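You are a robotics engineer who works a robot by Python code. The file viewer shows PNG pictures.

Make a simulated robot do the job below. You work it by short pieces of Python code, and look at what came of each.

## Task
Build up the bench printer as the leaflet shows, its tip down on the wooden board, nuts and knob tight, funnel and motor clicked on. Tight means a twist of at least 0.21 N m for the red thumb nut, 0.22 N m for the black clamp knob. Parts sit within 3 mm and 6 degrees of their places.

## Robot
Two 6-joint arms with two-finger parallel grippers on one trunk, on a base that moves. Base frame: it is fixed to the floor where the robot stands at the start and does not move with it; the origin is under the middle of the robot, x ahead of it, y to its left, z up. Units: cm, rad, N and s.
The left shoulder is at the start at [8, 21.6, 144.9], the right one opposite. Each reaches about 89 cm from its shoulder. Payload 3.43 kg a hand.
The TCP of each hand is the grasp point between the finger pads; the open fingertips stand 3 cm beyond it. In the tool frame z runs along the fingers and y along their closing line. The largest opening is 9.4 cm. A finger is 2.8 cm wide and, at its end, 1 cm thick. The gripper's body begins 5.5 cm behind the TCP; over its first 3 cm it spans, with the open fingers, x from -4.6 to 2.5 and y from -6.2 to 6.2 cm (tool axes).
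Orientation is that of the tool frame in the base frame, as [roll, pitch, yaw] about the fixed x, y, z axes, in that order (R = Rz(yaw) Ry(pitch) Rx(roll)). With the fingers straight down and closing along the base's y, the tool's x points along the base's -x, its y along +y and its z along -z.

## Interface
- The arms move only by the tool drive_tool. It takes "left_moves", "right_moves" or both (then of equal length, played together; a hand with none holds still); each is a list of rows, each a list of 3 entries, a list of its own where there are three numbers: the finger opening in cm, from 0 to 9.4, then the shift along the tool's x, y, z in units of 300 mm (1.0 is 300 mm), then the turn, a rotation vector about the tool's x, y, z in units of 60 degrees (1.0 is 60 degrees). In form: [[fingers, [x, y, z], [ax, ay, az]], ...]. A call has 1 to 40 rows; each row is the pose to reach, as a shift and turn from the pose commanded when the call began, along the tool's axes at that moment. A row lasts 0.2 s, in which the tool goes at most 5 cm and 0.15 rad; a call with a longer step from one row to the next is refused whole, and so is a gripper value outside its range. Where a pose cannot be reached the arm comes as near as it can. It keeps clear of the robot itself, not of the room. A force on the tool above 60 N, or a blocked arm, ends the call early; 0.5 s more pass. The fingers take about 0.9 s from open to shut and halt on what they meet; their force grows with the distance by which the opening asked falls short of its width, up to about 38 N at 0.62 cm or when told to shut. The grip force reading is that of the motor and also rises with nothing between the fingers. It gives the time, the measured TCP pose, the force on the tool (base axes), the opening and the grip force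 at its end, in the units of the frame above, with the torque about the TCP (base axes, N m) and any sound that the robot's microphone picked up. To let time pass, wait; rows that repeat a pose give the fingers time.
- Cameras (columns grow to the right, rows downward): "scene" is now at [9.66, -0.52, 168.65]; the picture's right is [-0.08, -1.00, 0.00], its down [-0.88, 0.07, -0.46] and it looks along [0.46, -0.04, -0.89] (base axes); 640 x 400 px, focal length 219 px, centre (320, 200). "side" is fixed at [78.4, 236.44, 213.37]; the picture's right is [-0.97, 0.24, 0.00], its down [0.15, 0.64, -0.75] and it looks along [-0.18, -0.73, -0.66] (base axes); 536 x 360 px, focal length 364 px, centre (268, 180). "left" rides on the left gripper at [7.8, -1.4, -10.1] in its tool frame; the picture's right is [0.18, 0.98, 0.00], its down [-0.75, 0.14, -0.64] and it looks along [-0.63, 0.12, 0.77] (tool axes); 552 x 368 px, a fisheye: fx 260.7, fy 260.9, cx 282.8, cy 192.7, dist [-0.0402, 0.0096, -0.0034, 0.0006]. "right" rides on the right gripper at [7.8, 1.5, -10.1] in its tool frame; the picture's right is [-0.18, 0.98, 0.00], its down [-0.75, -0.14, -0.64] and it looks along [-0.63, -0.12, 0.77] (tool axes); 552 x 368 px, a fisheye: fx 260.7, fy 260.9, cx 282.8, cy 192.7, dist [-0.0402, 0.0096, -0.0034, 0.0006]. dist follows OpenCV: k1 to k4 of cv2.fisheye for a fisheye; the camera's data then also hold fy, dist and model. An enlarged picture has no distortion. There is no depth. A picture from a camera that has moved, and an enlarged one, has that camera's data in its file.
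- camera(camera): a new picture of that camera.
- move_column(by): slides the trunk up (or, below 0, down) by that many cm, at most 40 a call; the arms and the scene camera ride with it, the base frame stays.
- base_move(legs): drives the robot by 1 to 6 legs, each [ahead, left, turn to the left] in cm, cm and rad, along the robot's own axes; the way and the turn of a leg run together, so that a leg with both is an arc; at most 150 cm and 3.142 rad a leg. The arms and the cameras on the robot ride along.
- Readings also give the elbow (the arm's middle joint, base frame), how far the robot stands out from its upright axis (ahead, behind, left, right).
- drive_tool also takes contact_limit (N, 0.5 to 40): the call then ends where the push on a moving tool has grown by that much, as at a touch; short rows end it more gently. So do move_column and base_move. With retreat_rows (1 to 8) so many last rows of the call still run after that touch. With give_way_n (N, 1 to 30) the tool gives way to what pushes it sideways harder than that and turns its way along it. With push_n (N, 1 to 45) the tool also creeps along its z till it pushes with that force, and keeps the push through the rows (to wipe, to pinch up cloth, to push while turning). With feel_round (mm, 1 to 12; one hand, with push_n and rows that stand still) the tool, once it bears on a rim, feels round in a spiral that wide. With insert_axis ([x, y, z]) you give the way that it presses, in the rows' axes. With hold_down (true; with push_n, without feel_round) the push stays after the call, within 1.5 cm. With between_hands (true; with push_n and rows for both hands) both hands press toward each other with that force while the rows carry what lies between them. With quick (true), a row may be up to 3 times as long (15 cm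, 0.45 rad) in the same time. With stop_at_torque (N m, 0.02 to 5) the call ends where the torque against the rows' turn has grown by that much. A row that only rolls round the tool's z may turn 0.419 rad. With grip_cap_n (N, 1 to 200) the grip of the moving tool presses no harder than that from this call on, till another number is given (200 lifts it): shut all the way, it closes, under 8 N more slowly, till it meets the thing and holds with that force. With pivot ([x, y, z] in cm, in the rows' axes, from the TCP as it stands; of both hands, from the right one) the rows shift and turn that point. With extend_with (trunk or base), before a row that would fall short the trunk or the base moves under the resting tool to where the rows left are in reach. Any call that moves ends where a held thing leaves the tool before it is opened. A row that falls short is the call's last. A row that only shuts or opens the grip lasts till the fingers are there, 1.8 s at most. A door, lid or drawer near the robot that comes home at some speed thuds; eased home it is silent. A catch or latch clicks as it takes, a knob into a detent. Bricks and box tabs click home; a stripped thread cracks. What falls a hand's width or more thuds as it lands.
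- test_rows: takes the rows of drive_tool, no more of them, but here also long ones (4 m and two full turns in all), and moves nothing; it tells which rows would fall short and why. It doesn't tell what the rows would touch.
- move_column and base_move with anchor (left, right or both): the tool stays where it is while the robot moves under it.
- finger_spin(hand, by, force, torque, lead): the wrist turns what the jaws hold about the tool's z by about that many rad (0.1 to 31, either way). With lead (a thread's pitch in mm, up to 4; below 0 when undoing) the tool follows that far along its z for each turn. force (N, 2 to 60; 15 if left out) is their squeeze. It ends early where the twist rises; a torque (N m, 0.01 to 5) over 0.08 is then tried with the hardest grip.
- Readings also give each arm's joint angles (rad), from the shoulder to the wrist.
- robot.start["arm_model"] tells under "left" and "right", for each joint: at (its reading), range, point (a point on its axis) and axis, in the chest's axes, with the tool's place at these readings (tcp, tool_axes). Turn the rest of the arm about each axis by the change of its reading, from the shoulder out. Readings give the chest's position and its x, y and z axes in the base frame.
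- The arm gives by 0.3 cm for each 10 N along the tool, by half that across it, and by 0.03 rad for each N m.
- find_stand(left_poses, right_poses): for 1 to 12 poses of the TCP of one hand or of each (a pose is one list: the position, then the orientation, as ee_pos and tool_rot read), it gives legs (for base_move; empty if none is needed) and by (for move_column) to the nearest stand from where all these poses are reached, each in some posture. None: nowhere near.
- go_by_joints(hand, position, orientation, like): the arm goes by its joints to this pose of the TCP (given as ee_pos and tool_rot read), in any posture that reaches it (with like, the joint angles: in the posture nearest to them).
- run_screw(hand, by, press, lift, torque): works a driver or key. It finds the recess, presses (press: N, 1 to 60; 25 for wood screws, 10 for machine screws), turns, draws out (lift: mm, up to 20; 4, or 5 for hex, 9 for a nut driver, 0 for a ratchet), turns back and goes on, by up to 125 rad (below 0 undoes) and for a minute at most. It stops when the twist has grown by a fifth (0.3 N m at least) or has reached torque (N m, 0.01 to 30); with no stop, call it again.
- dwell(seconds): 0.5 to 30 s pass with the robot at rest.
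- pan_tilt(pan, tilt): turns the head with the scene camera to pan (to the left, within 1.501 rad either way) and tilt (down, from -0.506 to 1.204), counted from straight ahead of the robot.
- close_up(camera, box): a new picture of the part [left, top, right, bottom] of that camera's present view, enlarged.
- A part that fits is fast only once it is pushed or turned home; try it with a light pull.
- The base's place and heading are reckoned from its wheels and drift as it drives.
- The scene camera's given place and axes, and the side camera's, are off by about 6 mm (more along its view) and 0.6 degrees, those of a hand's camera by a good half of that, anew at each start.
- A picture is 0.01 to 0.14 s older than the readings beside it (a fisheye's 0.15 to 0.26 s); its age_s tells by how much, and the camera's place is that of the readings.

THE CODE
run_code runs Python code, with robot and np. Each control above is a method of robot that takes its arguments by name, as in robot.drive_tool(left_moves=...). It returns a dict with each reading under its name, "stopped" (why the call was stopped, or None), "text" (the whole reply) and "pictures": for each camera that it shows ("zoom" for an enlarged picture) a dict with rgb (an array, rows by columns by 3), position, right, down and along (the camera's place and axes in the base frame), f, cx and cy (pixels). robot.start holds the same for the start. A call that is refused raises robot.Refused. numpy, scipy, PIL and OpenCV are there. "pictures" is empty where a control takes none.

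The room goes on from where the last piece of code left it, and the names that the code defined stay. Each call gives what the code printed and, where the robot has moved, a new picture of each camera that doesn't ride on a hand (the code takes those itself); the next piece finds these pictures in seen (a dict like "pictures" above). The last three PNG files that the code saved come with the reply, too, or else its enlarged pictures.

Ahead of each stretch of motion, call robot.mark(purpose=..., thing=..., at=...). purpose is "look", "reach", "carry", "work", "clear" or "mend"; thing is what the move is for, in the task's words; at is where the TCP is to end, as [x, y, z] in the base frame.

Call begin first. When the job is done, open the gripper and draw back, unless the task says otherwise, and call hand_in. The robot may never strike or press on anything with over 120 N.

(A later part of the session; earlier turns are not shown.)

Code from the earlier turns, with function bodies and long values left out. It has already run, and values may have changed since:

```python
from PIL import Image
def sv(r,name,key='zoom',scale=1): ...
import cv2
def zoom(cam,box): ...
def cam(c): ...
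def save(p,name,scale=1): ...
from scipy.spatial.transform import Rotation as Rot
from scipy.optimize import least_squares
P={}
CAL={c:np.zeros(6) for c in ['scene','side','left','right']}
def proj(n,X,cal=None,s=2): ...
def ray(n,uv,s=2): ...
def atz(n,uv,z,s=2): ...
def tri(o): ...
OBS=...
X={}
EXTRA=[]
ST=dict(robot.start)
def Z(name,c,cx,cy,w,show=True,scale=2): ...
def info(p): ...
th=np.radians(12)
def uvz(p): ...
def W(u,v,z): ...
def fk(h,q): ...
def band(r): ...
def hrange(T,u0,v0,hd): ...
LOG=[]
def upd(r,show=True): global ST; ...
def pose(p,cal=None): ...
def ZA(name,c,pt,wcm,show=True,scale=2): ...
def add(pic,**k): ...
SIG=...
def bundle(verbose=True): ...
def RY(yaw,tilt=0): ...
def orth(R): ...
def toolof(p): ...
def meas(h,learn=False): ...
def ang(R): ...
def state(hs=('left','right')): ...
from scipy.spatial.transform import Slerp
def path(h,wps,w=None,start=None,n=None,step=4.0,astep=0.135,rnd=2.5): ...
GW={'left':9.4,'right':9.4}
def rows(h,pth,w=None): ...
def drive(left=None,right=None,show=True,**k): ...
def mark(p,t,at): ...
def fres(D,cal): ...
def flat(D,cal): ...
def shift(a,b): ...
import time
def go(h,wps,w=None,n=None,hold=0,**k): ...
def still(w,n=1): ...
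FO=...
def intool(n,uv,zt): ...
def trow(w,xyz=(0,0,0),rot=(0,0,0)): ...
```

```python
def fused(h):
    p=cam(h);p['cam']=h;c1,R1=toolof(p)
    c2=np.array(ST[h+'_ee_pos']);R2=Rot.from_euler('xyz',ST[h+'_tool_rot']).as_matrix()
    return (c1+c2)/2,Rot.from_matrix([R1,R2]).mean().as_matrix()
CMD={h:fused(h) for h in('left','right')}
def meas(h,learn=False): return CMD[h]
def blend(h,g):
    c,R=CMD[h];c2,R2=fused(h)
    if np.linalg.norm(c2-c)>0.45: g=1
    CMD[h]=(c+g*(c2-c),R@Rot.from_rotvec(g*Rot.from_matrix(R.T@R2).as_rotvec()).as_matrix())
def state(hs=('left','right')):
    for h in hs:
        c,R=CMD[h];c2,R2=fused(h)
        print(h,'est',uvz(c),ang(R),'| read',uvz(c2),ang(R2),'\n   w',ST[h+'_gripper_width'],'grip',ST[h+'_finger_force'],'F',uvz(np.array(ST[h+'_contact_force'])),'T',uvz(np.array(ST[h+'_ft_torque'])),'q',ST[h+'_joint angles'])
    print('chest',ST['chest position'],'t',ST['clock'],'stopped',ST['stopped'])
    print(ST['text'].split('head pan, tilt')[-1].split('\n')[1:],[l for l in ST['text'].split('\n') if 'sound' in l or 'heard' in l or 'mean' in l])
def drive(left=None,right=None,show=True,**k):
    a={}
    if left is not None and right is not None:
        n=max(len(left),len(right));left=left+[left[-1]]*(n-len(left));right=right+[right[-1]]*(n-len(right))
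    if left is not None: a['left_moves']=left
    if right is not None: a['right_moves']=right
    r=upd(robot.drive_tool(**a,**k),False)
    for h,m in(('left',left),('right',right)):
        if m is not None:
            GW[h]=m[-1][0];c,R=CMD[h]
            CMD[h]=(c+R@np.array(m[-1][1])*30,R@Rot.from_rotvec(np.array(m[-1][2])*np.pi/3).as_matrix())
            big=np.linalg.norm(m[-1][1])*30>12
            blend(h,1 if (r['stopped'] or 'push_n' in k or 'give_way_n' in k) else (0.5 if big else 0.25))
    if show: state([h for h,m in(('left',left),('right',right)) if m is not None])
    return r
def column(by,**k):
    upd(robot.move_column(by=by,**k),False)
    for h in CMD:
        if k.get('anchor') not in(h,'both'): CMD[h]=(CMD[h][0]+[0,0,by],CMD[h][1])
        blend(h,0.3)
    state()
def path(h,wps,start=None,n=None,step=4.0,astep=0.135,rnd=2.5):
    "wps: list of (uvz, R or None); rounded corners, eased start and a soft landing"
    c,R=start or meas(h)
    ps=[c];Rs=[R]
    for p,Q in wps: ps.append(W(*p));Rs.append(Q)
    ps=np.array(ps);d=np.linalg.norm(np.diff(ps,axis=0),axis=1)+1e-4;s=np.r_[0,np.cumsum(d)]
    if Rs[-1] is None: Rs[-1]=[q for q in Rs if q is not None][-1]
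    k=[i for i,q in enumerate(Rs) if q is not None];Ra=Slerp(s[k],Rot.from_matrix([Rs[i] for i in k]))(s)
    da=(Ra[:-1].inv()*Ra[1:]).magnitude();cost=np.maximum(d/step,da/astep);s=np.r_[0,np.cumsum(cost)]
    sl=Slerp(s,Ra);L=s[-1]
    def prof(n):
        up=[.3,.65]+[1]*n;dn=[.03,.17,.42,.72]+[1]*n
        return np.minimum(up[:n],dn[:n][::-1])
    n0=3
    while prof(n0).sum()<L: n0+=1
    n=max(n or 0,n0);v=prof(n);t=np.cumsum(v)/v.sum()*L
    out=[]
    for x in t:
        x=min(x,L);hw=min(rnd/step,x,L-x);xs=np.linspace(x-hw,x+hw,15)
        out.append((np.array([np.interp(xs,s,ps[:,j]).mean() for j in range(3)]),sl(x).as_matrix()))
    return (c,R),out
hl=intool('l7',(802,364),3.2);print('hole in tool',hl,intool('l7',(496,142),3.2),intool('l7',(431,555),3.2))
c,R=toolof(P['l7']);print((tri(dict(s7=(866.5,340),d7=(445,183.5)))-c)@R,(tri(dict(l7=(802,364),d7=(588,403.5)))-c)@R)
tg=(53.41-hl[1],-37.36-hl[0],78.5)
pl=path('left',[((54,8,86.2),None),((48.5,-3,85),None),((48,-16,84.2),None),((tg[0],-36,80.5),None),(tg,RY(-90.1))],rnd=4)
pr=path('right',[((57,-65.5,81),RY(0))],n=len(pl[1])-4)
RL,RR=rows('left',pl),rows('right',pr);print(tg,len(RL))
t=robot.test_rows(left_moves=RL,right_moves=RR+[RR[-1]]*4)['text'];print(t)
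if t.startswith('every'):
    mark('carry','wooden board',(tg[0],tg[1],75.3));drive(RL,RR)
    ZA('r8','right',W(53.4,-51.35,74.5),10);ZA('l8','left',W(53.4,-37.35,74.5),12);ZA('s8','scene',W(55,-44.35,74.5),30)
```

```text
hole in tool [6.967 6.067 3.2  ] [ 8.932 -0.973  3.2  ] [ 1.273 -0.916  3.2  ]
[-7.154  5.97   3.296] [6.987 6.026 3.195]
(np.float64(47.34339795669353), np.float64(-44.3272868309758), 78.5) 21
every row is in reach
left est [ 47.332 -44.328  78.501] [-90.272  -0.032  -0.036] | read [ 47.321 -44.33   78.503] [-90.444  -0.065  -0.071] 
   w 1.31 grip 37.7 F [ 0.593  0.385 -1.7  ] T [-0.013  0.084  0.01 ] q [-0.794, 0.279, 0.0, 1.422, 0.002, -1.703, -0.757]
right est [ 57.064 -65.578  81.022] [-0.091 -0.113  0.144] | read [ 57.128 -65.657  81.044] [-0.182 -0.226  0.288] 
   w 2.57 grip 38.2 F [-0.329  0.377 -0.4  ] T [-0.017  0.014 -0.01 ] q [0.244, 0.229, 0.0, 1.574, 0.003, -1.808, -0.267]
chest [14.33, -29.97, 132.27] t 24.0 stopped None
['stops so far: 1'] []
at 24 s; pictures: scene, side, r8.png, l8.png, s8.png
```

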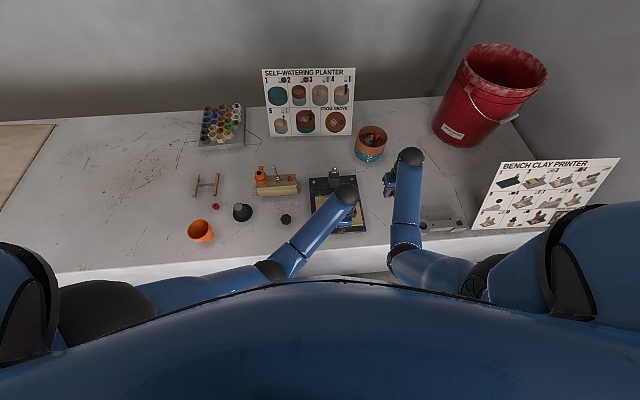

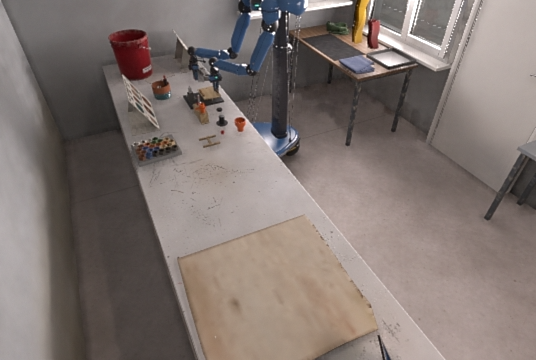

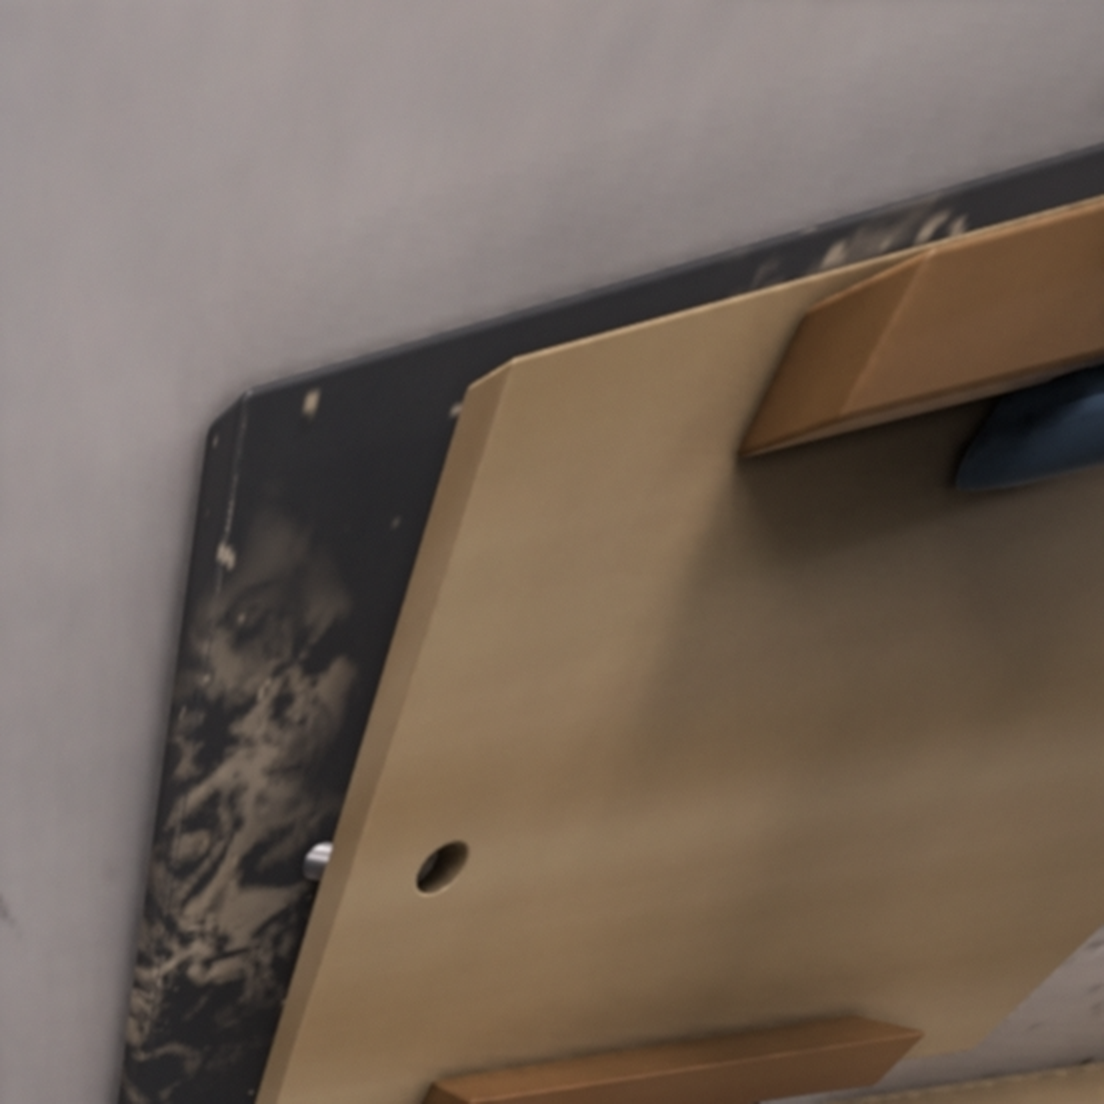

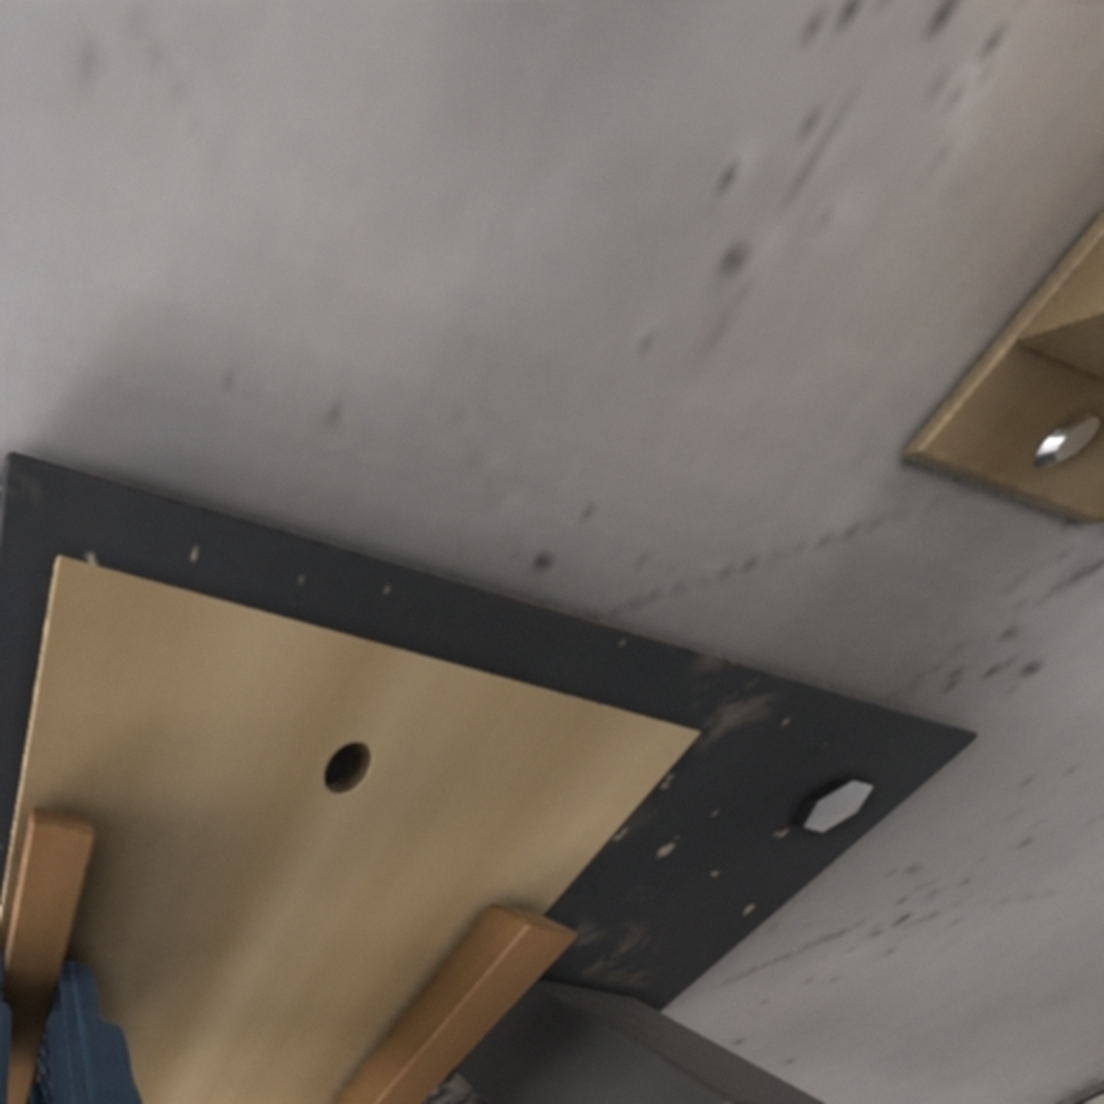

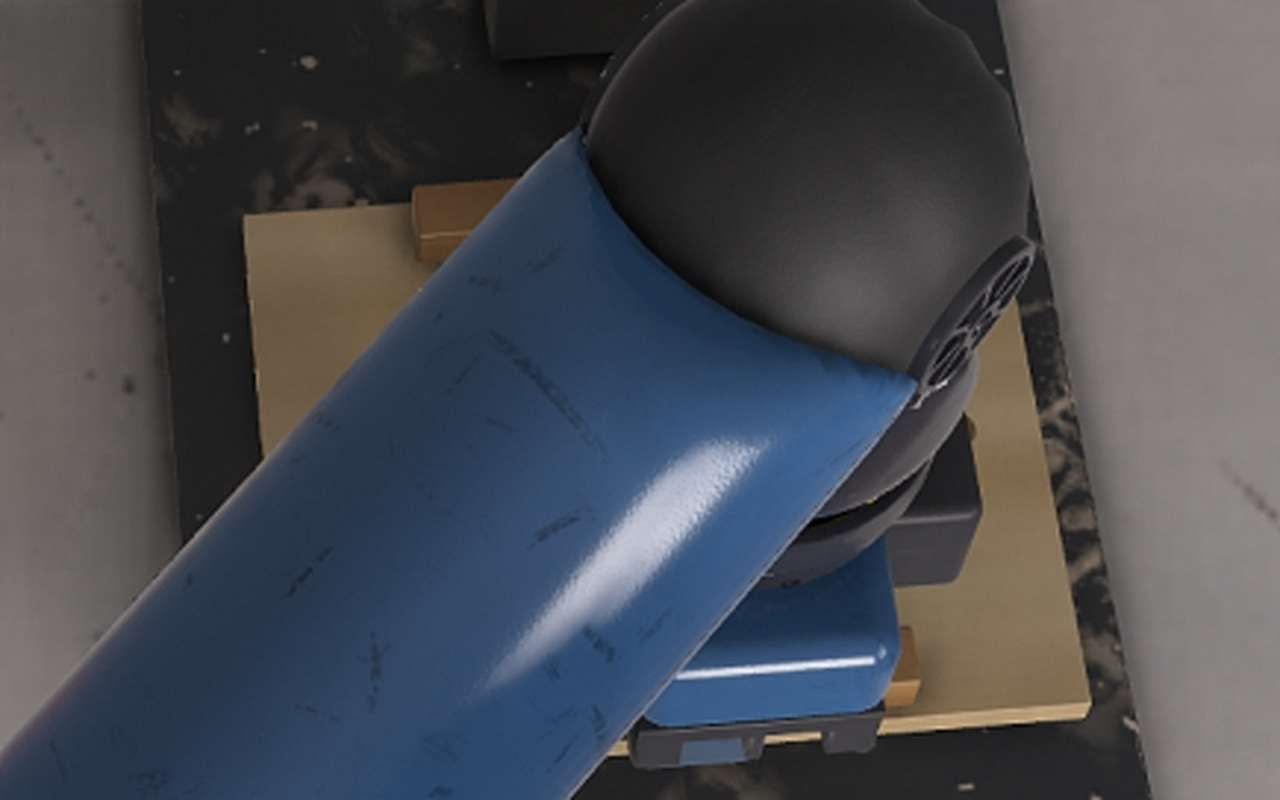

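```python
DP={}
def key(p): return (p['cam'],)+tuple(np.round(p['position'],2))
_pose0=pose
def pose(p,cal=None):
    c,R=_pose0(p,cal);k=key(p)
    e=cal[k] if (cal is not None and k in cal) else DP.get(k)
    if e is None: return c,R
    return c+e[:3],Rot.from_rotvec(e[3:]).as_matrix()@R
PS=np.array([.09,.09,.09,.0025,.0025,.0025])
def bundle(verbose=True):
    names=[n for n in OBS if len(OBS[n])>1]
    pics=sorted({k for n in names for k in OBS[n]})
    ks=sorted({key(P[k]) for k in pics if P[k]['cam']!='side'});cams=list(CAL)+ks
    x0=np.concatenate([CAL[c] if c in CAL else DP.get(c,np.zeros(6)) for c in cams]+[X[n] if n in X else tri(OBS[n]) for n in names])
    idx={k:[i for i,n in enumerate(names) if k in OBS[n]] for k in pics}
    uv={k:np.array([OBS[names[i]][k] for i in idx[k]],float) for k in pics}
    nc=6*len(cams)
    sg=np.concatenate([SIG[c] if c in SIG else PS*(0.6 if c[0]=='scene' else 1) for c in cams])
    def f(x):
        cal={c:x[6*i:6*i+6] for i,c in enumerate(cams)};XX=x[nc:].reshape(-1,3)
        r=[x[:nc]/sg]
        for k in pics: r.append(((proj(k,XX[idx[k]],cal)-uv[k])/1.3).ravel())
        D=dict(zip(names,XX))
        for e in EXTRA: r.append(np.atleast_1d(e(D,cal)))
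        return np.concatenate(r)
    s=least_squares(f,x0,loss='soft_l1',f_scale=2,x_scale='jac',max_nfev=12)
    C=np.linalg.inv(s.jac.T@s.jac);sd=np.sqrt(np.diag(C))
    for i,c in enumerate(cams):
        v=s.x[6*i:6*i+6];(CAL if c in CAL else DP)[c]=v
        if c in CAL or verbose is True: print(c if c in CAL else [k for k in pics if key(P[k])==c][0],v[:3],np.degrees(v[3:]))
    for i,n in enumerate(names):
        X[n]=s.x[nc+3*i:nc+3*i+3]
        e={k:round(float(np.linalg.norm(proj(k,X[n])-v)),1) for k,v in OBS[n].items()}
        bad={k:v for k,v in e.items() if v>3}
        if verbose is True or (verbose and n in verbose) or bad: print(n,uvz(X[n]),bad)
def fres(D,cal):
    e=cal['fing'];r=[];memo={}
    for a,(c,R),w,sx,sy,uv in FO:
        p=P[a]
        if p['cam'] in('side','scene'): continue
        if a not in memo:
            if 'R0' not in p: pose(p)
            g=cal[p['cam']];memo[a]=(p['position']+p['R0']@g[:3],p['R0']@Rot.from_rotvec(g[3:]).as_matrix())
        C,Q=memo[a];q=(c+R@np.array([sx*(1.4+e[0]),sy*(w/2+e[1]),3+e[2]])-C)@Q
        r.append((2*(q[:2]/q[2]*p['f']+[p['cx'],p['cy']])-uv)/(2.5 if sx>0 else 5))
    return np.concatenate(r)
add('s1_base',sp7=(965,739),sp8=(469,430),sp9=(470,682),sp10=(487,565),sp11=(542,130))
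add('r1_base',sp7=(183,519),sp8=(613,786),sp9=(674,521),sp10=(628,653))
add('l8',pNL=(9,453),pFL=(976,735),boltL=(838,806),sp1=(666,850),sp8=(622,642),sp9=(194,553),sp10=(387,589),sp11=(748,909))
add('r8',sp4=(311,402),pNR=(247,393));add('s8',sp1=(308,62),sp7=(966,786),sp8=(226,338))
add('l1_rack',sp11=(22,498));add('r_base',sp8=(604,657),sp9=(526,444))
add('r5',nutR2=(567.5,584),t1=(271,93),t4=(530,260),t5=(85,292),t6=(969,162))
add('r6',t1=(260,150),t4=(516,312),t5=(81,343),t6=(945,219))
def flat(D,cal):
    r=[]
    for g,s in(([n for n in D if n.startswith('sp')],.015),(['t1','t2','t4','t5','t6'],.02),(['nutL','nutR','nutR2'],.02),(['studL','studR'],.02),(['bhR','bhL','bNR','bFR','bNL','bFL'],.04),(['ahole','aring','aFL','aFR','aNR','aNL'],.06)):
        z=np.array([D[n][2] for n in g]);r+=list((z-z.mean())/s)
    return np.array(r)
EXTRA[:]=[fres,flat]
t0=time.time();bundle();print(time.time()-t0)
def body(obs,c0,yaw0=0,tilt_sig=0.5,free=()):
    "obs: list of (picture, point in the body, pixel); gives the body's pose in bench axes"
    Bz=Rot.from_euler('z',th).as_matrix()
    def f(x):
        R=Bz@Rot.from_euler('xyz',x[3:6],degrees=True).as_matrix()
        return np.concatenate([(proj(n,W(*x[:3])+R@np.array(q,float))-uv)/1.5 for n,q,uv in obs]+[x[3:5]/tilt_sig,[(x[5]-yaw0)/20]])
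    s=least_squares(f,np.r_[c0,0,0,yaw0],loss='soft_l1',f_scale=2);print('body',s.x,'res',np.round(s.fun*1.5,1));return s.x
b=body([('l8',(0,7,0),(348,767.5)),('l8',(-6.93,8.96,0),(57,556)),('l8',(6.93,8.96,0),(701,732)),('r8',(0,-7,0),(443,868)),('r8',(-6.93,-8.96,0),(514,359)),('s8',(6.93,8.96,0),(244,215)),('s8',(-6.93,-8.96,0),(1090,702))],(53.4,-44.3,75.3))
```

```text
scene [ 0.134  0.092 -0.746] [-0.233 -0.132 -0.727]
side [0.078 0.076 0.229] [-0.092  0.103 -0.045]
left [0.079 0.074 0.556] [ 0.299  0.151 -0.146]
right [-0.163  0.066 -0.211] [-0.094  0.056 -0.16 ]
odo [ 0.246 -0.772 -0.01 ] [-0.004  0.003 -0.415]
fing [-0.055  0.077 -0.001] [ 0. -0. -0.]
l8 [-0.097  0.056  0.002] [0.136 0.05  0.117]
l_board [-0.007  0.014  0.017] [0.003 0.02  0.01 ]
l4 [-0.012  0.017  0.012] [ 0.044  0.023 -0.008]
l3 [ 0.034 -0.004 -0.008] [ 0.004 -0.057 -0.044]
l2_board [-0.056 -0.074 -0.079] [-0.097  0.083  0.327]
l1_board [0.003 0.    0.044] [ 0.007 -0.003 -0.05 ]
r_arm [ 0.014 -0.006 -0.008] [-0.007 -0.008 -0.004]
r1_base [ 0.004  0.023 -0.039] [ 0.013 -0.011  0.039]
r8 [-0.006 -0.027 -0.007] [-0.032  0.009  0.063]
r6 [-0.006  0.125 -0.024] [0.136 0.02  0.034]
r5 [ 0.181  0.031 -0.031] [ 0.073 -0.108  0.036]
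r3 [-0.    -0.004  0.067] [-0.008 -0.002 -0.014]
r2_nut [-0.087  0.108 -0.076] [0.157 0.125 0.097]
r4b [-0.001 -0.01   0.062] [-0.031  0.008  0.076]
s_arm [ 0.001 -0.002  0.001] [ 0.001 -0.001 -0.009]
s4 [ 0.001  0.003 -0.001] [0.002 0.    0.003]
s1_arm [ 0.    -0.004  0.002] [-0.004  0.     0.015]
s8 [0.008 0.003 0.01 ] [ 0.001 -0.006  0.007]
nutL [61.922  7.541 71.541] {}
bhR [73.501  6.38  72.109] {}
bhL [73.628 20.381 72.112] {}
bNR [66.555  4.457 72.082] {}
bFR [80.445  4.382 72.118] {'s_left': 3.5, 'l1_board': 4.0}
bNL [66.658 22.379 72.095] {}
bFL [80.556 22.302 72.141] {}
knob [ 53.028 -22.553  71.528] {}
motor [57.816 -4.165 76.686] {}
auger [ 68.456 -20.361  87.746] {'l_rack': 3.1}
barrel [ 68.469 -13.899  83.791] {}
tab [ 72.816 -13.921  81.198] {}
rNL [ 65.644 -10.952  77.249] {}
rNR [ 65.544 -27.872  77.265] {}
rFR [ 71.459 -27.908  77.23 ] {}
rFL [ 71.482 -10.968  77.385] {}
cstud [ 68.342 -44.378  83.839] {}
studL [ 53.407 -37.358  73.696] {}
studR [ 53.374 -51.341  73.685] {}
pNL [ 45.096 -33.397  71.26 ] {'d_base': 3.4, 'l8': 4.0}
pFL [ 72.295 -33.554  71.35 ] {}
pFR [ 72.231 -55.398  71.328] {}
boltL [ 69.933 -35.688  71.83 ] {}
ahole [ 43.997 -81.81   73.762] {}
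aring [ 44.029 -77.535  73.831] {}
aFL [ 46.403 -90.081  73.782] {}
aFR [ 46.422 -94.979  73.812] {}
aNR [ 41.609 -95.004  73.742] {}
aNL [ 41.539 -89.975  73.879] {}
nutR [ 67.736 -85.518  71.556] {}
leafc [ 60.769 -99.626  70.033] {}
sp1 [ 66.66  -37.61   71.419] {}
sp2 [ 47.23  -34.692  71.421] {}
pin [ 68.457 -25.437  78.836] {}
boltR [ 69.78  -53.174  71.978] {}
pNR [ 44.998 -55.235  71.366] {}
sp3 [ 55.464 -42.562  71.42 ] {}
sp4 [ 45.344 -53.994  71.428] {}
sp5 [ 57.084 -46.462  71.418] {}
sp6 [ 48.361 -40.87   71.422] {}
railNR [66.831  8.394 73.356] {}
railNL [66.949 18.385 73.443] {}
railFL [68.251 18.423 73.527] {}
railFR [68.198  8.482 73.499] {}
t1 [ 59.622 -83.035  69.9  ] {}
t2 [ 55.453 -96.475  69.896] {}
t4 [ 61.359 -81.882  69.902] {}
t5 [ 60.404 -84.894  69.896] {}
t6 [ 61.844 -78.861  69.875] {}
nutR2 [ 62.927 -82.244  71.568] {}
sp7 [ 45.918 -51.005  71.415] {}
sp8 [ 59.13  -34.805  71.379] {'l8': 101.3}
sp9 [ 49.549 -34.149  71.426] {}
sp10 [ 54.035 -33.984  71.417] {'s1_base': 31.1, 'r1_base': 27.5, 'l8': 13.6}
sp11 [ 71.24  -38.702  71.416] {}
3.2836899757385254
body [ 53.253 -44.291  75.477  -0.305  -0.078  -0.299] res [-0.4  0.4  0.7  0.9  1.2  1.  -1.6  0.2 -0.4 -1.5 -3.9  2.3 -1.6 -1.4 -0.9 -0.2 -0. ]
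at 24 s; pictures: none, as the robot has not moved
```

```python
del OBS['sp8']['l8'];del OBS['sp10'];X.pop('sp10')
bundle(False);bundle(['studL','studR','cstud','sp1','t1','nutL','knob','barrel','auger','pin','motor','tab'])
BO=[('l8',(0,7,0),(348,767.5)),('l8',(-6.93,8.96,0),(57,556)),('l8',(6.93,8.96,0),(701,732)),('r8',(0,-7,0),(443,868)),('r8',(-6.95,-8.97,0),(514,359)),('s8',(6.93,8.96,0),(244,215)),('s8',(-6.95,-8.97,0),(1090,702))]
b=body(BO,(53.4,-44.3,75.3))
print(DP[key(P['l8'])],[uvz(atz('l8',q,b[2])) for q in[(324,772),(372,761)]],[uvz(atz('r1_base',q,72.5)) for q in[(195,738),(217,738)]])
```

```text
scene [ 0.234  0.091 -0.893] [-0.237 -0.172 -0.682]
side [-0.013  0.076 -0.23 ] [-0.091  0.156 -0.087]
left [0.079 0.091 0.521] [ 0.381  0.152 -0.12 ]
right [-0.175  0.087 -0.316] [-0.057  0.082 -0.156]
odo [ 0.275 -0.753  0.003] [ 0.001  0.    -0.452]
fing [-0.042  0.096  0.002] [ 0. -0. -0.]
bFR [80.472  4.391 72.152] {'s_left': 3.3, 'l1_board': 3.6}
scene [ 0.234  0.091 -0.893] [-0.237 -0.172 -0.682]
side [-0.013  0.076 -0.23 ] [-0.091  0.156 -0.087]
left [0.079 0.091 0.521] [ 0.381  0.152 -0.12 ]
right [-0.175  0.087 -0.316] [-0.057  0.082 -0.156]
odo [ 0.275 -0.753  0.003] [ 0.001  0.    -0.452]
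fing [-0.042  0.096  0.002] [-0. -0. -0.]
nutL [61.927  7.555 71.584] {}
bFR [80.472  4.391 72.152] {'s_left': 3.3, 'l1_board': 3.6}
knob [ 52.986 -22.563  71.59 ] {}
motor [57.809 -4.162 76.745] {}
auger [ 68.463 -20.398  87.788] {}
barrel [ 68.474 -13.919  83.841] {}
tab [ 72.826 -13.947  81.242] {}
cstud [ 68.318 -44.427  83.882] {}
studL [ 53.353 -37.371  73.768] {}
studR [ 53.307 -51.359  73.758] {}
sp1 [ 66.617 -37.623  71.487] {}
pin [ 68.436 -25.459  78.889] {}
t1 [ 59.553 -83.074  69.919] {}
body [ 53.196 -44.251  75.539  -0.066   0.057  -0.38 ] res [-0.4  1.1  0.4  2.5  1.1  0.9 -1.4  0.3  0.3 -1.  -7.1  2.1 -5.1 -0.3 -0.2  0.2 -0. ]
[-0.154  0.1    0.046  0.002  0.001 -0.001] [array([ 52.767, -37.4  ,  75.539]), array([ 53.674, -37.027,  75.539])] [array([ 53.094, -51.797,  72.5  ]), array([ 53.274, -50.945,  72.5  ])]
at 24 s; pictures: none, as the robot has not moved
```

```python
def rel(h,steps,w=None):
    "steps: list of (du,dv,dz[,dyaw]) in bench axes from the commanded pose"
    c,R=CMD[h];out=[(c+W(*s[:3]),Rot.from_euler('z',s[3] if len(s)>3 else 0,degrees=True).as_matrix()@R) for s in steps]
    return rows(h,((c,R),out),w)
mark('carry','wooden board',(47.45,-44.37,75.2))
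r=drive(left=rel('left',[(.12,-.05,-z,.17) for z in(.3,.6,.85,1.1,1.35,1.6,2,2.4,2.8,3.1,3.3,3.45,3.6)]),contact_limit=5)
ZA('r9','right',W(53.4,-51.35,73),8);ZA('l9','left',W(53.4,-38.35,73),8);ZA('d9','side',W(53,-44.35,73),26)
```

```text
left est [ 47.432 -44.356  75.576] [-90.011   0.019  -0.142] | read [ 47.432 -44.356  75.576] [-90.011   0.019  -0.142] 
   w 1.31 grip 38.2 F [-0.774 -0.756 -0.6  ] T [ 0.024  0.066 -0.02 ] q [-0.792, 0.286, 0.0, 1.321, 0.002, -1.609, -0.752]
chest [14.19, -29.98, 132.31] t 26.9 stopped stopped in row 12 (left hand): the force on the tool changed by as much as was asked; the commanded pose now lies on the row's line, as far along as the tool got
['stops so far: 1', "stopped in row 12 (left hand): the force on the tool changed by as much as was asked; the commanded pose now lies on the row's line, as far along as the tool got"] []
at 27 s; pictures: scene, side, r9.png, l9.png, d9.png
```

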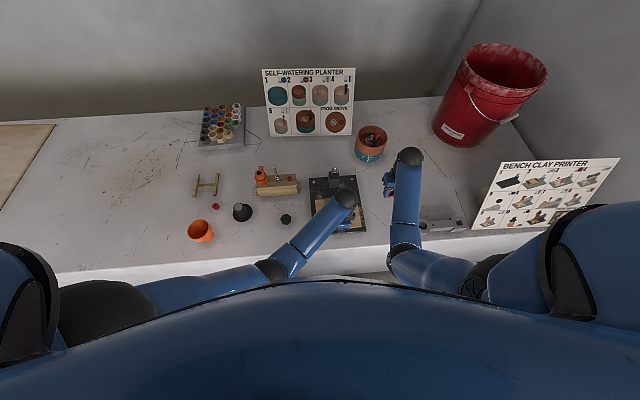

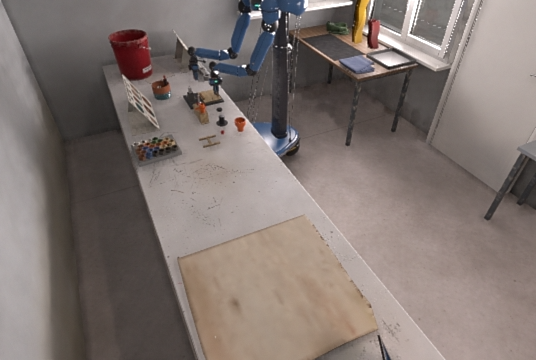

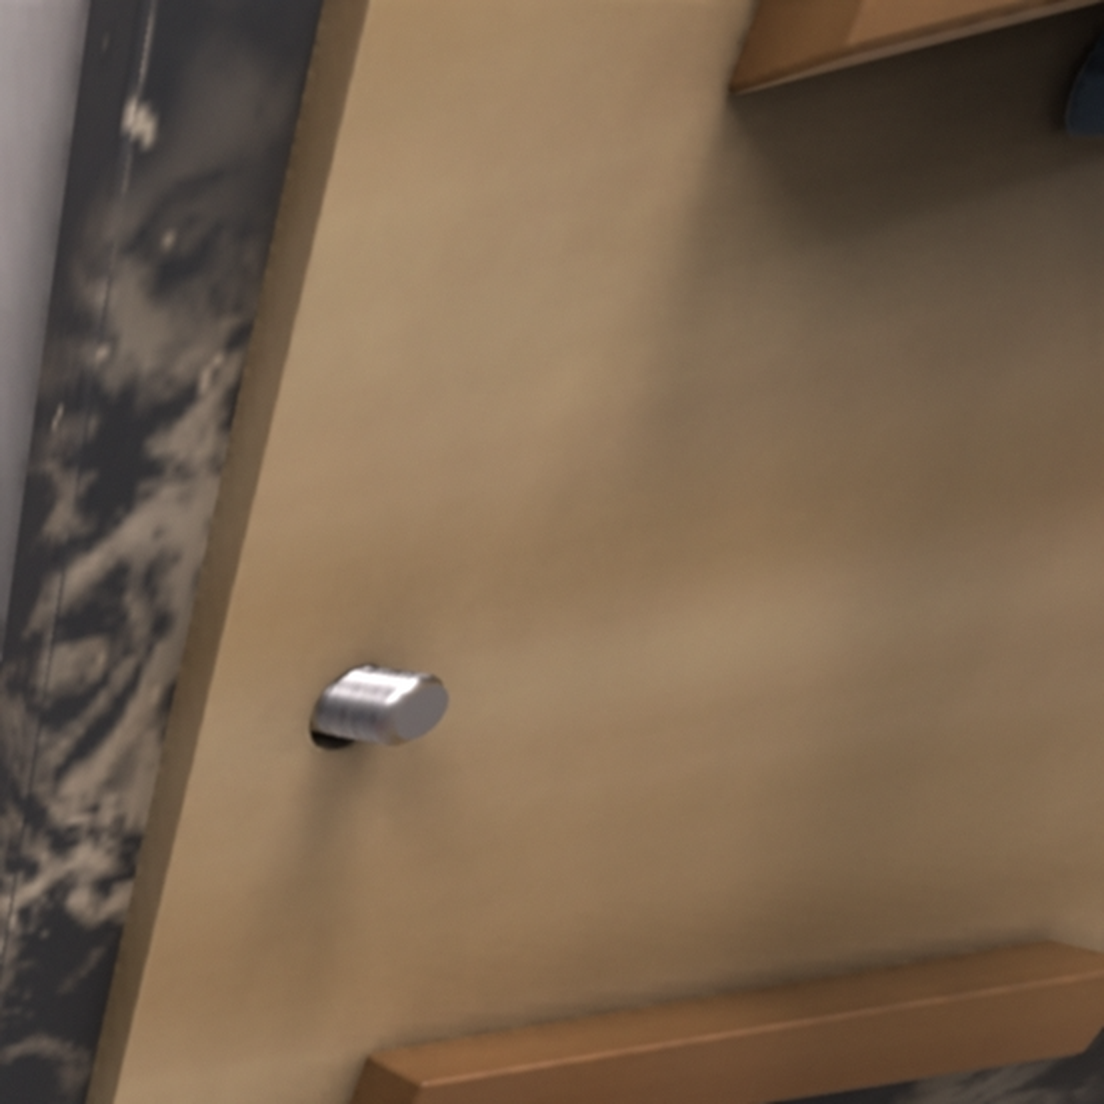

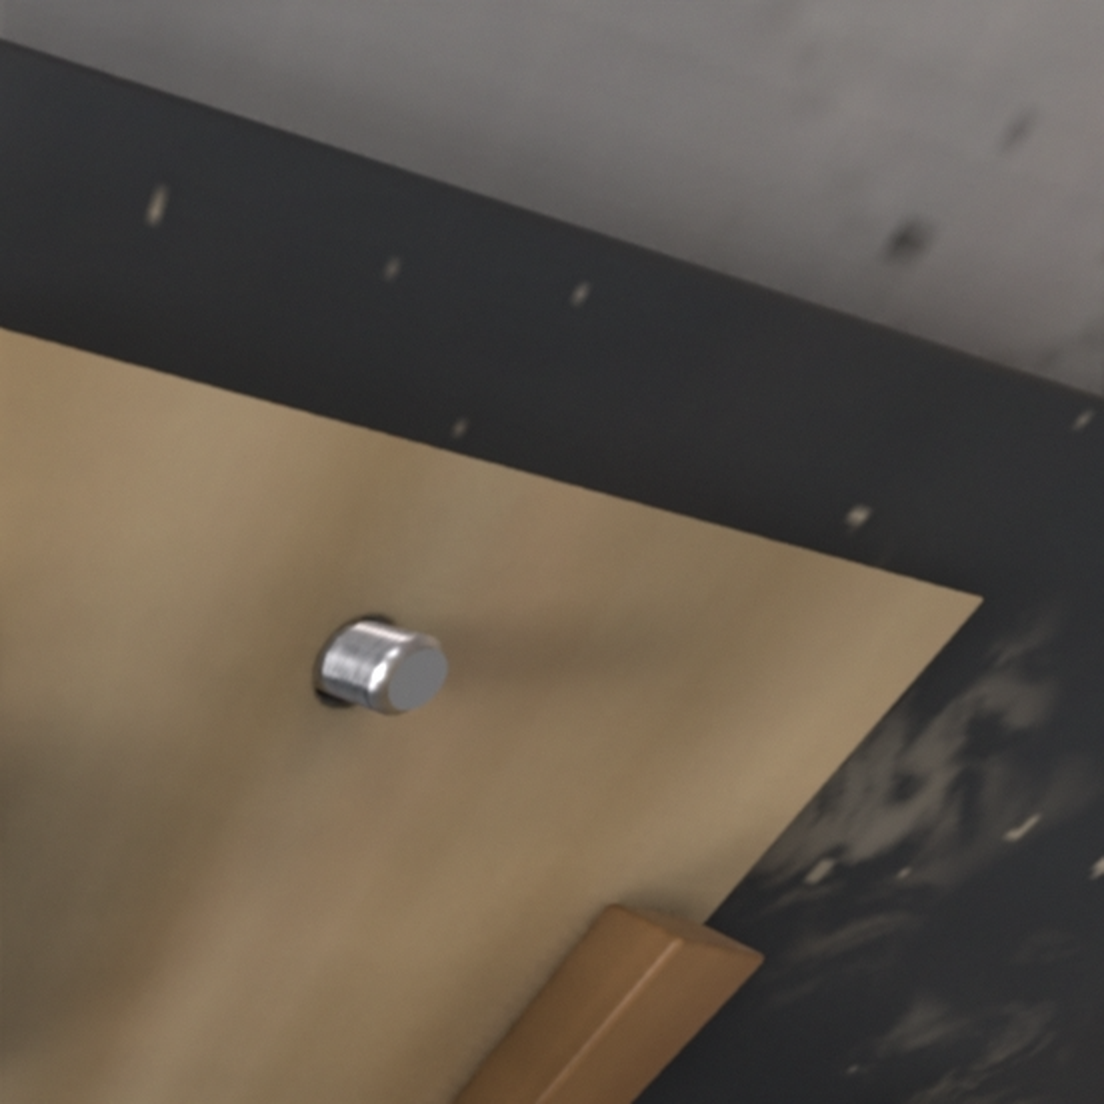

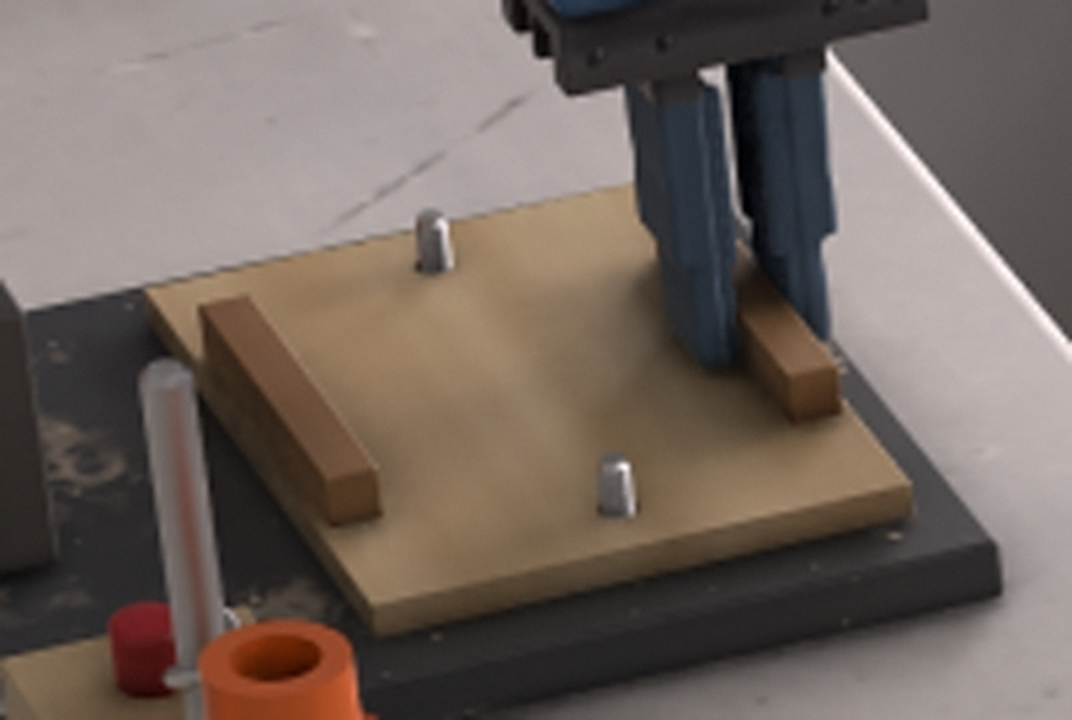

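```python
add('l9',studL=(417.5,678),sp9=(157,205),sp8=(858,516));add('r9',studR=(423,711))
A=[]
for uv in [(213,707),(259,758),(281,751),(300,731),(220,732)]:
    d=uvz(atz('l2_board',uv,X['nutL'][2])-X['nutL']);A.append(np.degrees(np.arctan2(d[1],d[0])))
va=np.degrees(np.angle(np.exp(1j*np.radians(A)*12).sum()))/12;print(np.array(A)%30,va)
yawN=(va+15)%30-60;print(yawN)
nt=intool('r6',(557,628),1.68);print(nt)
mark('clear','wooden board',(47.43,-44.36,75.55))
drive(left=still(5.2),show=False)
pl=path('left',[((47.43,-44.36,79.5),RY(-90)),((51,-28,83.5),None),((60,1,84),None),((61.93,7.56,82),RY(yawN)),((61.93,7.56,77.5),RY(yawN))],rnd=2)
RL=rows('left',pl)
tg=(53.31+nt[0],-51.36-nt[1],78.0)
RR=still(0,6)+rows('right',path('right',[((tg[0],tg[1]-1,79.5),None),(tg,RY(0))],n=len(RL)-8))
mark('reach','red thumb nut',(61.93,7.56,73.3));drive(RL,RR)
Z('r10','right',285,150,150);Z('l10','left',283,140,150);ZA('s10','scene',W(53.3,-51.35,74.5),14)
```

```text
[ 3.22   7.943 10.438 18.255  5.92 ] 8.087508270779992
-36.91249172922001
[-0.052  0.101  1.68 ]
left est [61.862  7.592 77.491] [-36.847   0.065   0.053] | read [61.794  7.623 77.482] [-36.782   0.131   0.106] 
   w 5.24 grip 0.1 F [ 0.741 -0.362  0.4  ] T [-0.008  0.012  0.   ] q [0.414, 0.389, 0.0, 1.227, 0.0, -1.614, -1.03]
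right est [ 53.288 -51.501  77.977] [-0.117 -0.2   -0.072] | read [ 53.317 -51.542  77.954] [-0.235 -0.401 -0.143] 
   w 2.57 grip 38.0 F [ 0.462 -0.712 -0.2  ] T [-0.028 -0.035 -0.01 ] q [-0.094, 0.075, 0.0, 1.672, -0.003, -1.752, 0.07]
chest [14.21, -29.94, 132.31] t 32.1 stopped None
['stops so far: 1'] []
at 32 s; pictures: scene, side, r10.png, l10.png, s10.png
```

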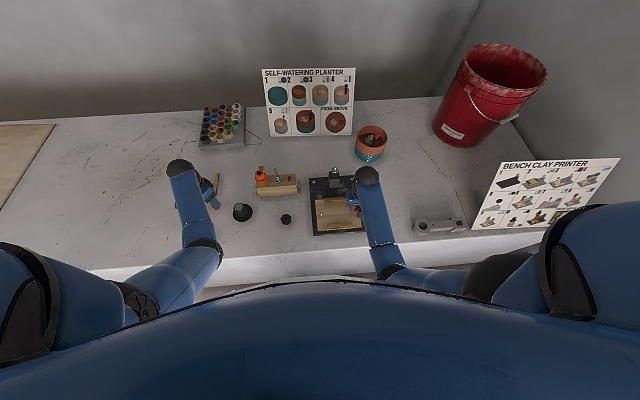

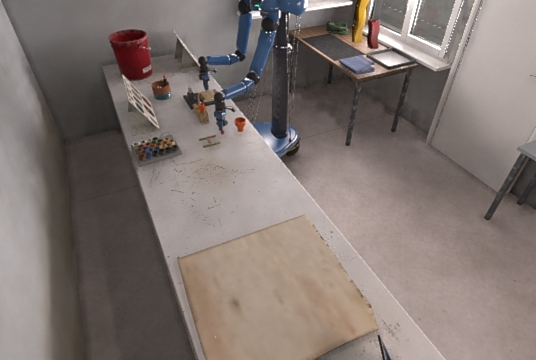

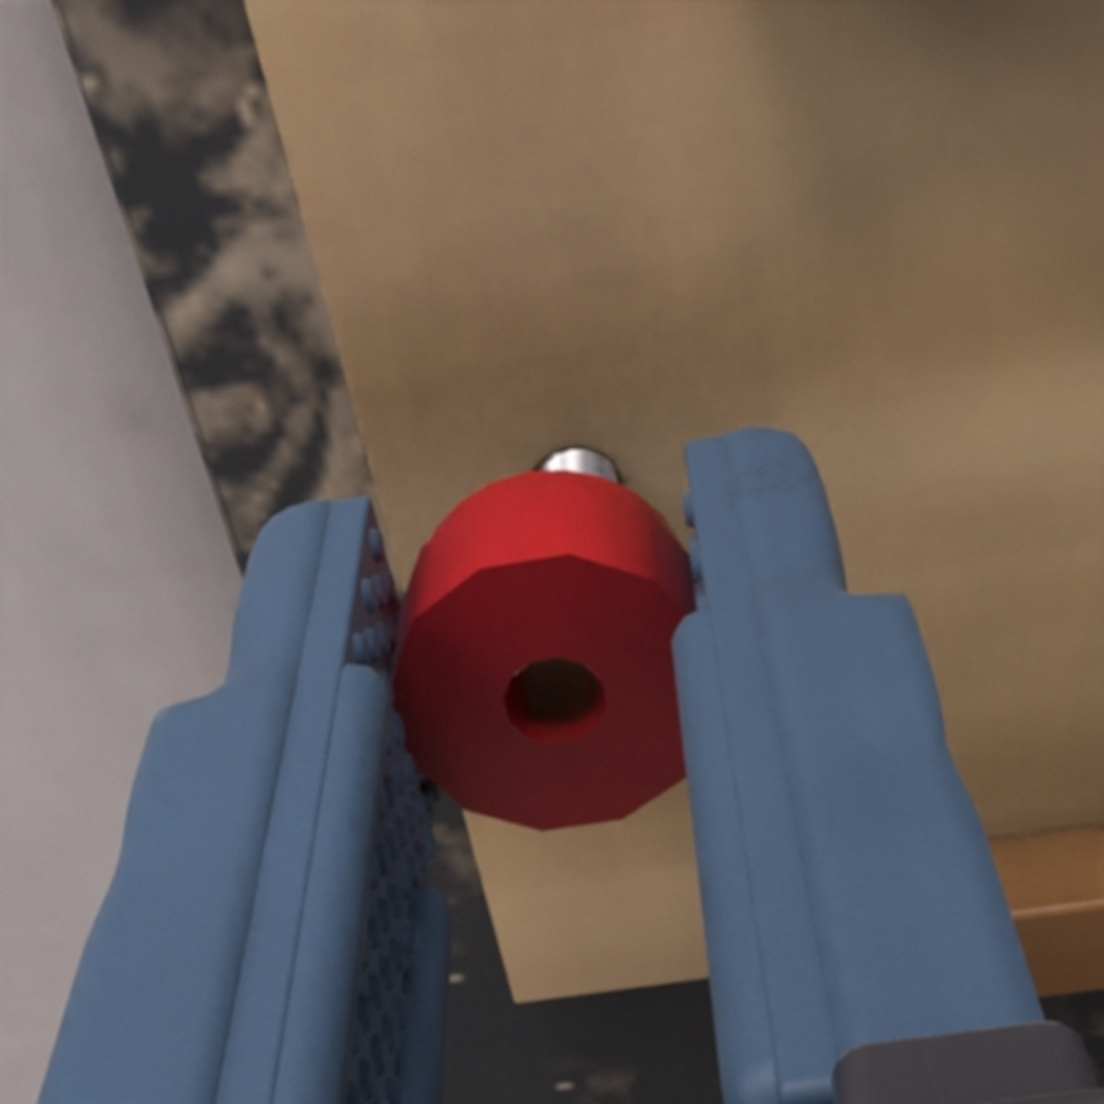

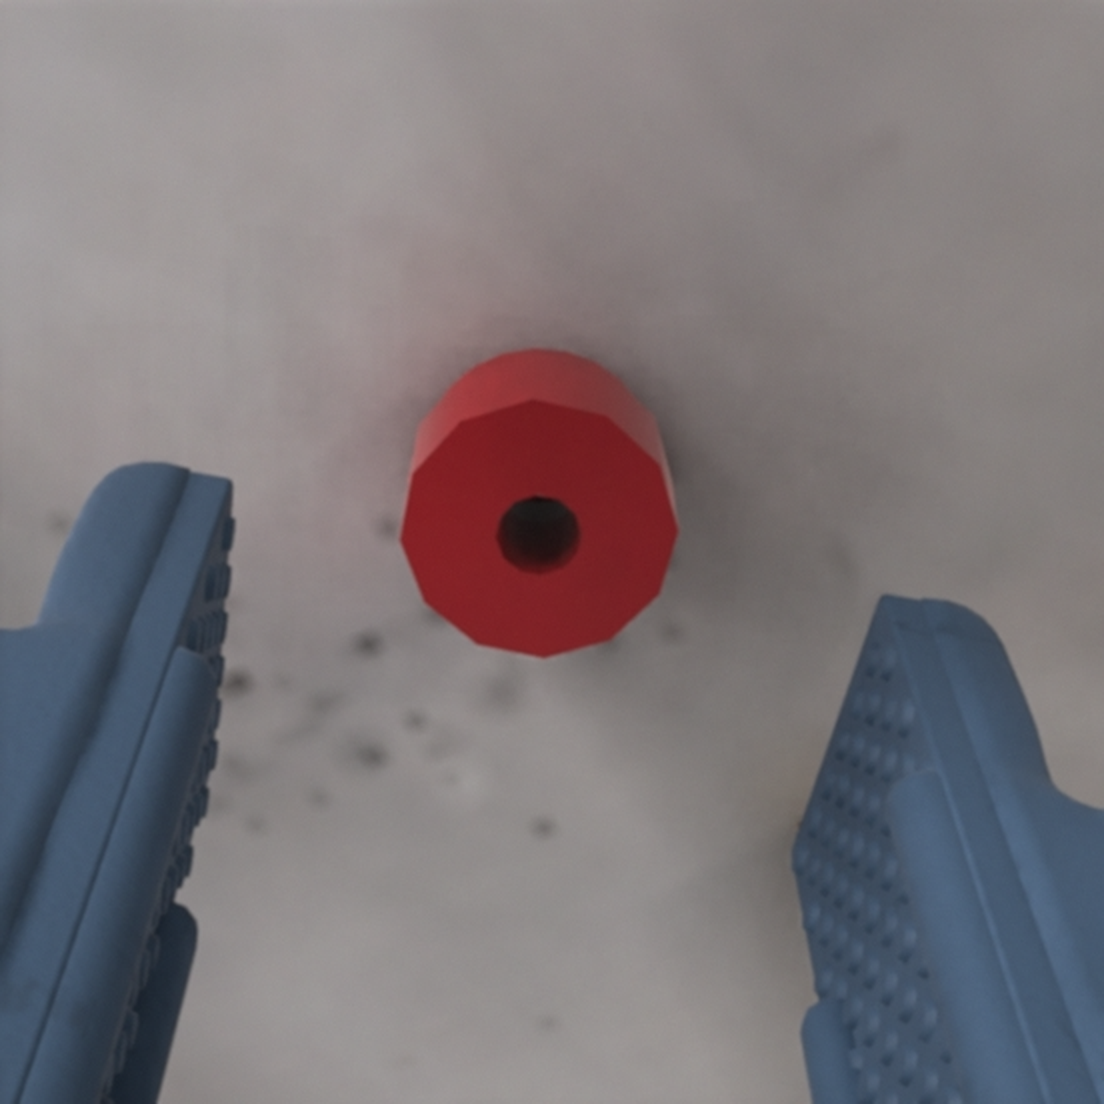

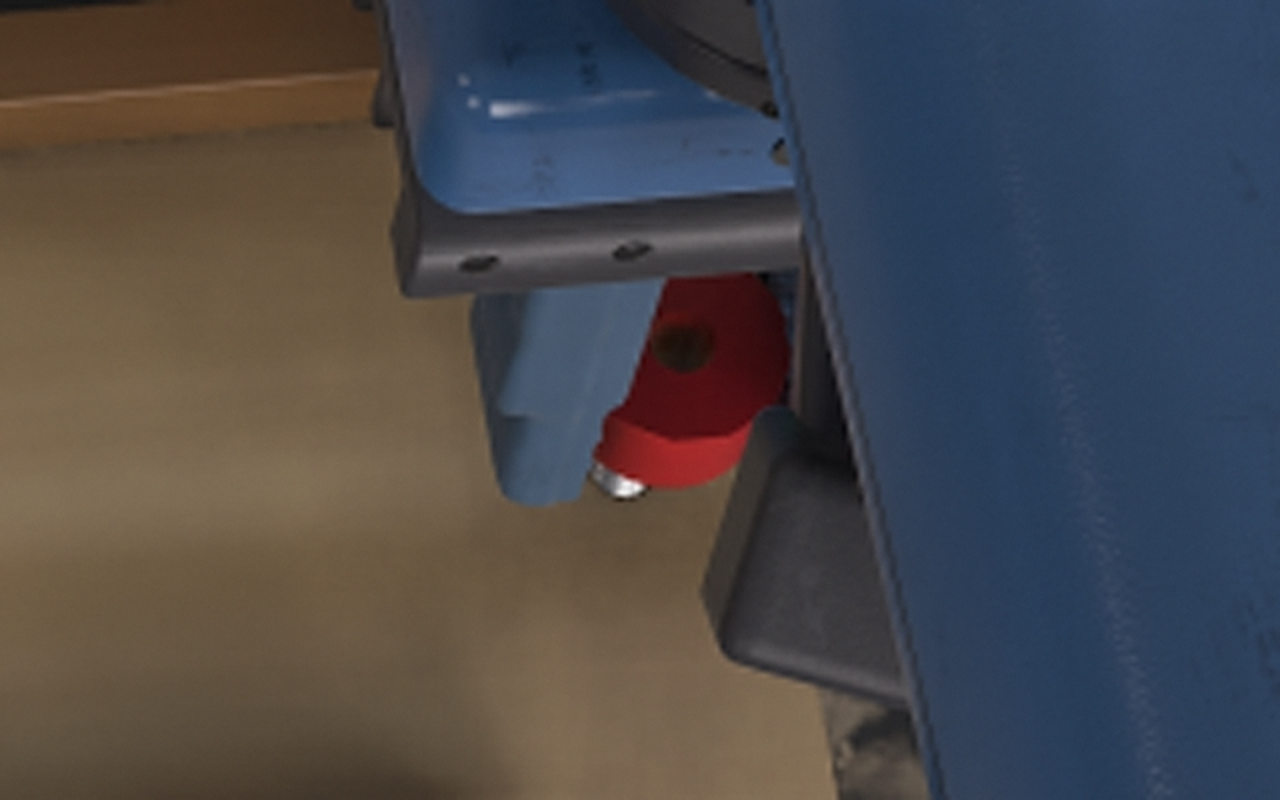

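```python
def tool(n):
    p=P[n];c,R=toolof(p);e=DP.get(key(p))
    if e is None: return c,R
    Q=Rot.from_rotvec(e[3:]).as_matrix();C=_pose0(p)[0];return C+e[:3]+Q@(c-C),Q@R
def intool(n,uv,zt):
    c,R=tool(n);o,d=ray(n,uv);o=(o-c)@R;d=d@R;return o+d*(zt-o[2])/d[2]
def circ(c,r,R=np.eye(3)):
    a=np.linspace(0,2*np.pi,90);return np.asarray(c)+r*np.c_[np.cos(a),np.sin(a),0*a]@R.T
def over(n,curves,name=None,gam=0.8):
    im=cv2.resize((255*(P[n]['rgb']/255)**gam).astype('u1'),None,fx=2,fy=2,interpolation=cv2.INTER_CUBIC)
    for i,cv in enumerate(curves):
        cv2.polylines(im,[np.round((proj(n,cv)-.5)*16).astype('i4')],False,[(0,255,0),(0,255,255),(255,255,0),(255,0,255)][i%4],1,cv2.LINE_AA,4)
    Image.fromarray(im).save((name or n+'_o')+'.png')
def fitc(pts,r=None):
    pts=np.array(pts)[:,:2]
    s=least_squares(lambda x:np.linalg.norm(pts-x[:2],axis=1)-(r or x[2]),np.r_[pts.mean(0),1]);return np.r_[s.x[:2],r or s.x[2],np.std(s.fun)]
print('nut in tool',intool('r10',(555,699.5),1.68),intool('r6',(557,628),1.68))
zb=77.98-72.27
print('stud base',[intool('r10',q,zb) for q in[(541,470),(551,454),(577,447),(603,455),(618,480)]])
print('corner',uvz(atz('r10',(514,1003),72.27)),'scene nut',uvz(atz('s10',(684,344),77.98-1.68)),'scene stud base near edge',uvz(atz('s10',(622,497),72.27)))
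print('left',intool('l10',(538.5,535),77.49-71.58),uvz(atz('l10',(538.5,535),71.58)))
q0=intool('l10',(538.5,535),5.91)
for uv in [(401,539),(679,531),(533,400),(545,657)]:
    d=intool('l10',uv,5.91)-q0;print(np.hypot(*d[:2]),np.degrees(np.arctan2(d[1],d[0]))%30)
```

```text
nut in tool [-0.101 -0.015  1.68 ] [-0.116 -0.015  1.68 ]
stud base [array([ 0.015, -0.107,  5.71 ]), array([0.171, 0.025, 5.71 ]), array([0.199, 0.298, 5.71 ]), array([0.064, 0.543, 5.71 ]), array([-0.239,  0.652,  5.71 ])]
corner [ 60.58  -53.397  72.27 ] scene nut [ 53.223 -51.628  76.3  ] scene stud base near edge [ 52.916 -51.359  72.27 ]
left [-0.029  0.006  5.91 ] [61.745  7.542 71.58 ]
1.3826120460934546 17.414997495085643
1.4082445174092653 17.453330402927037
1.3851799742564346 17.29437232447866
1.3905494112577512 16.629262418521023
at 32 s; pictures: none, as the robot has not moved
```

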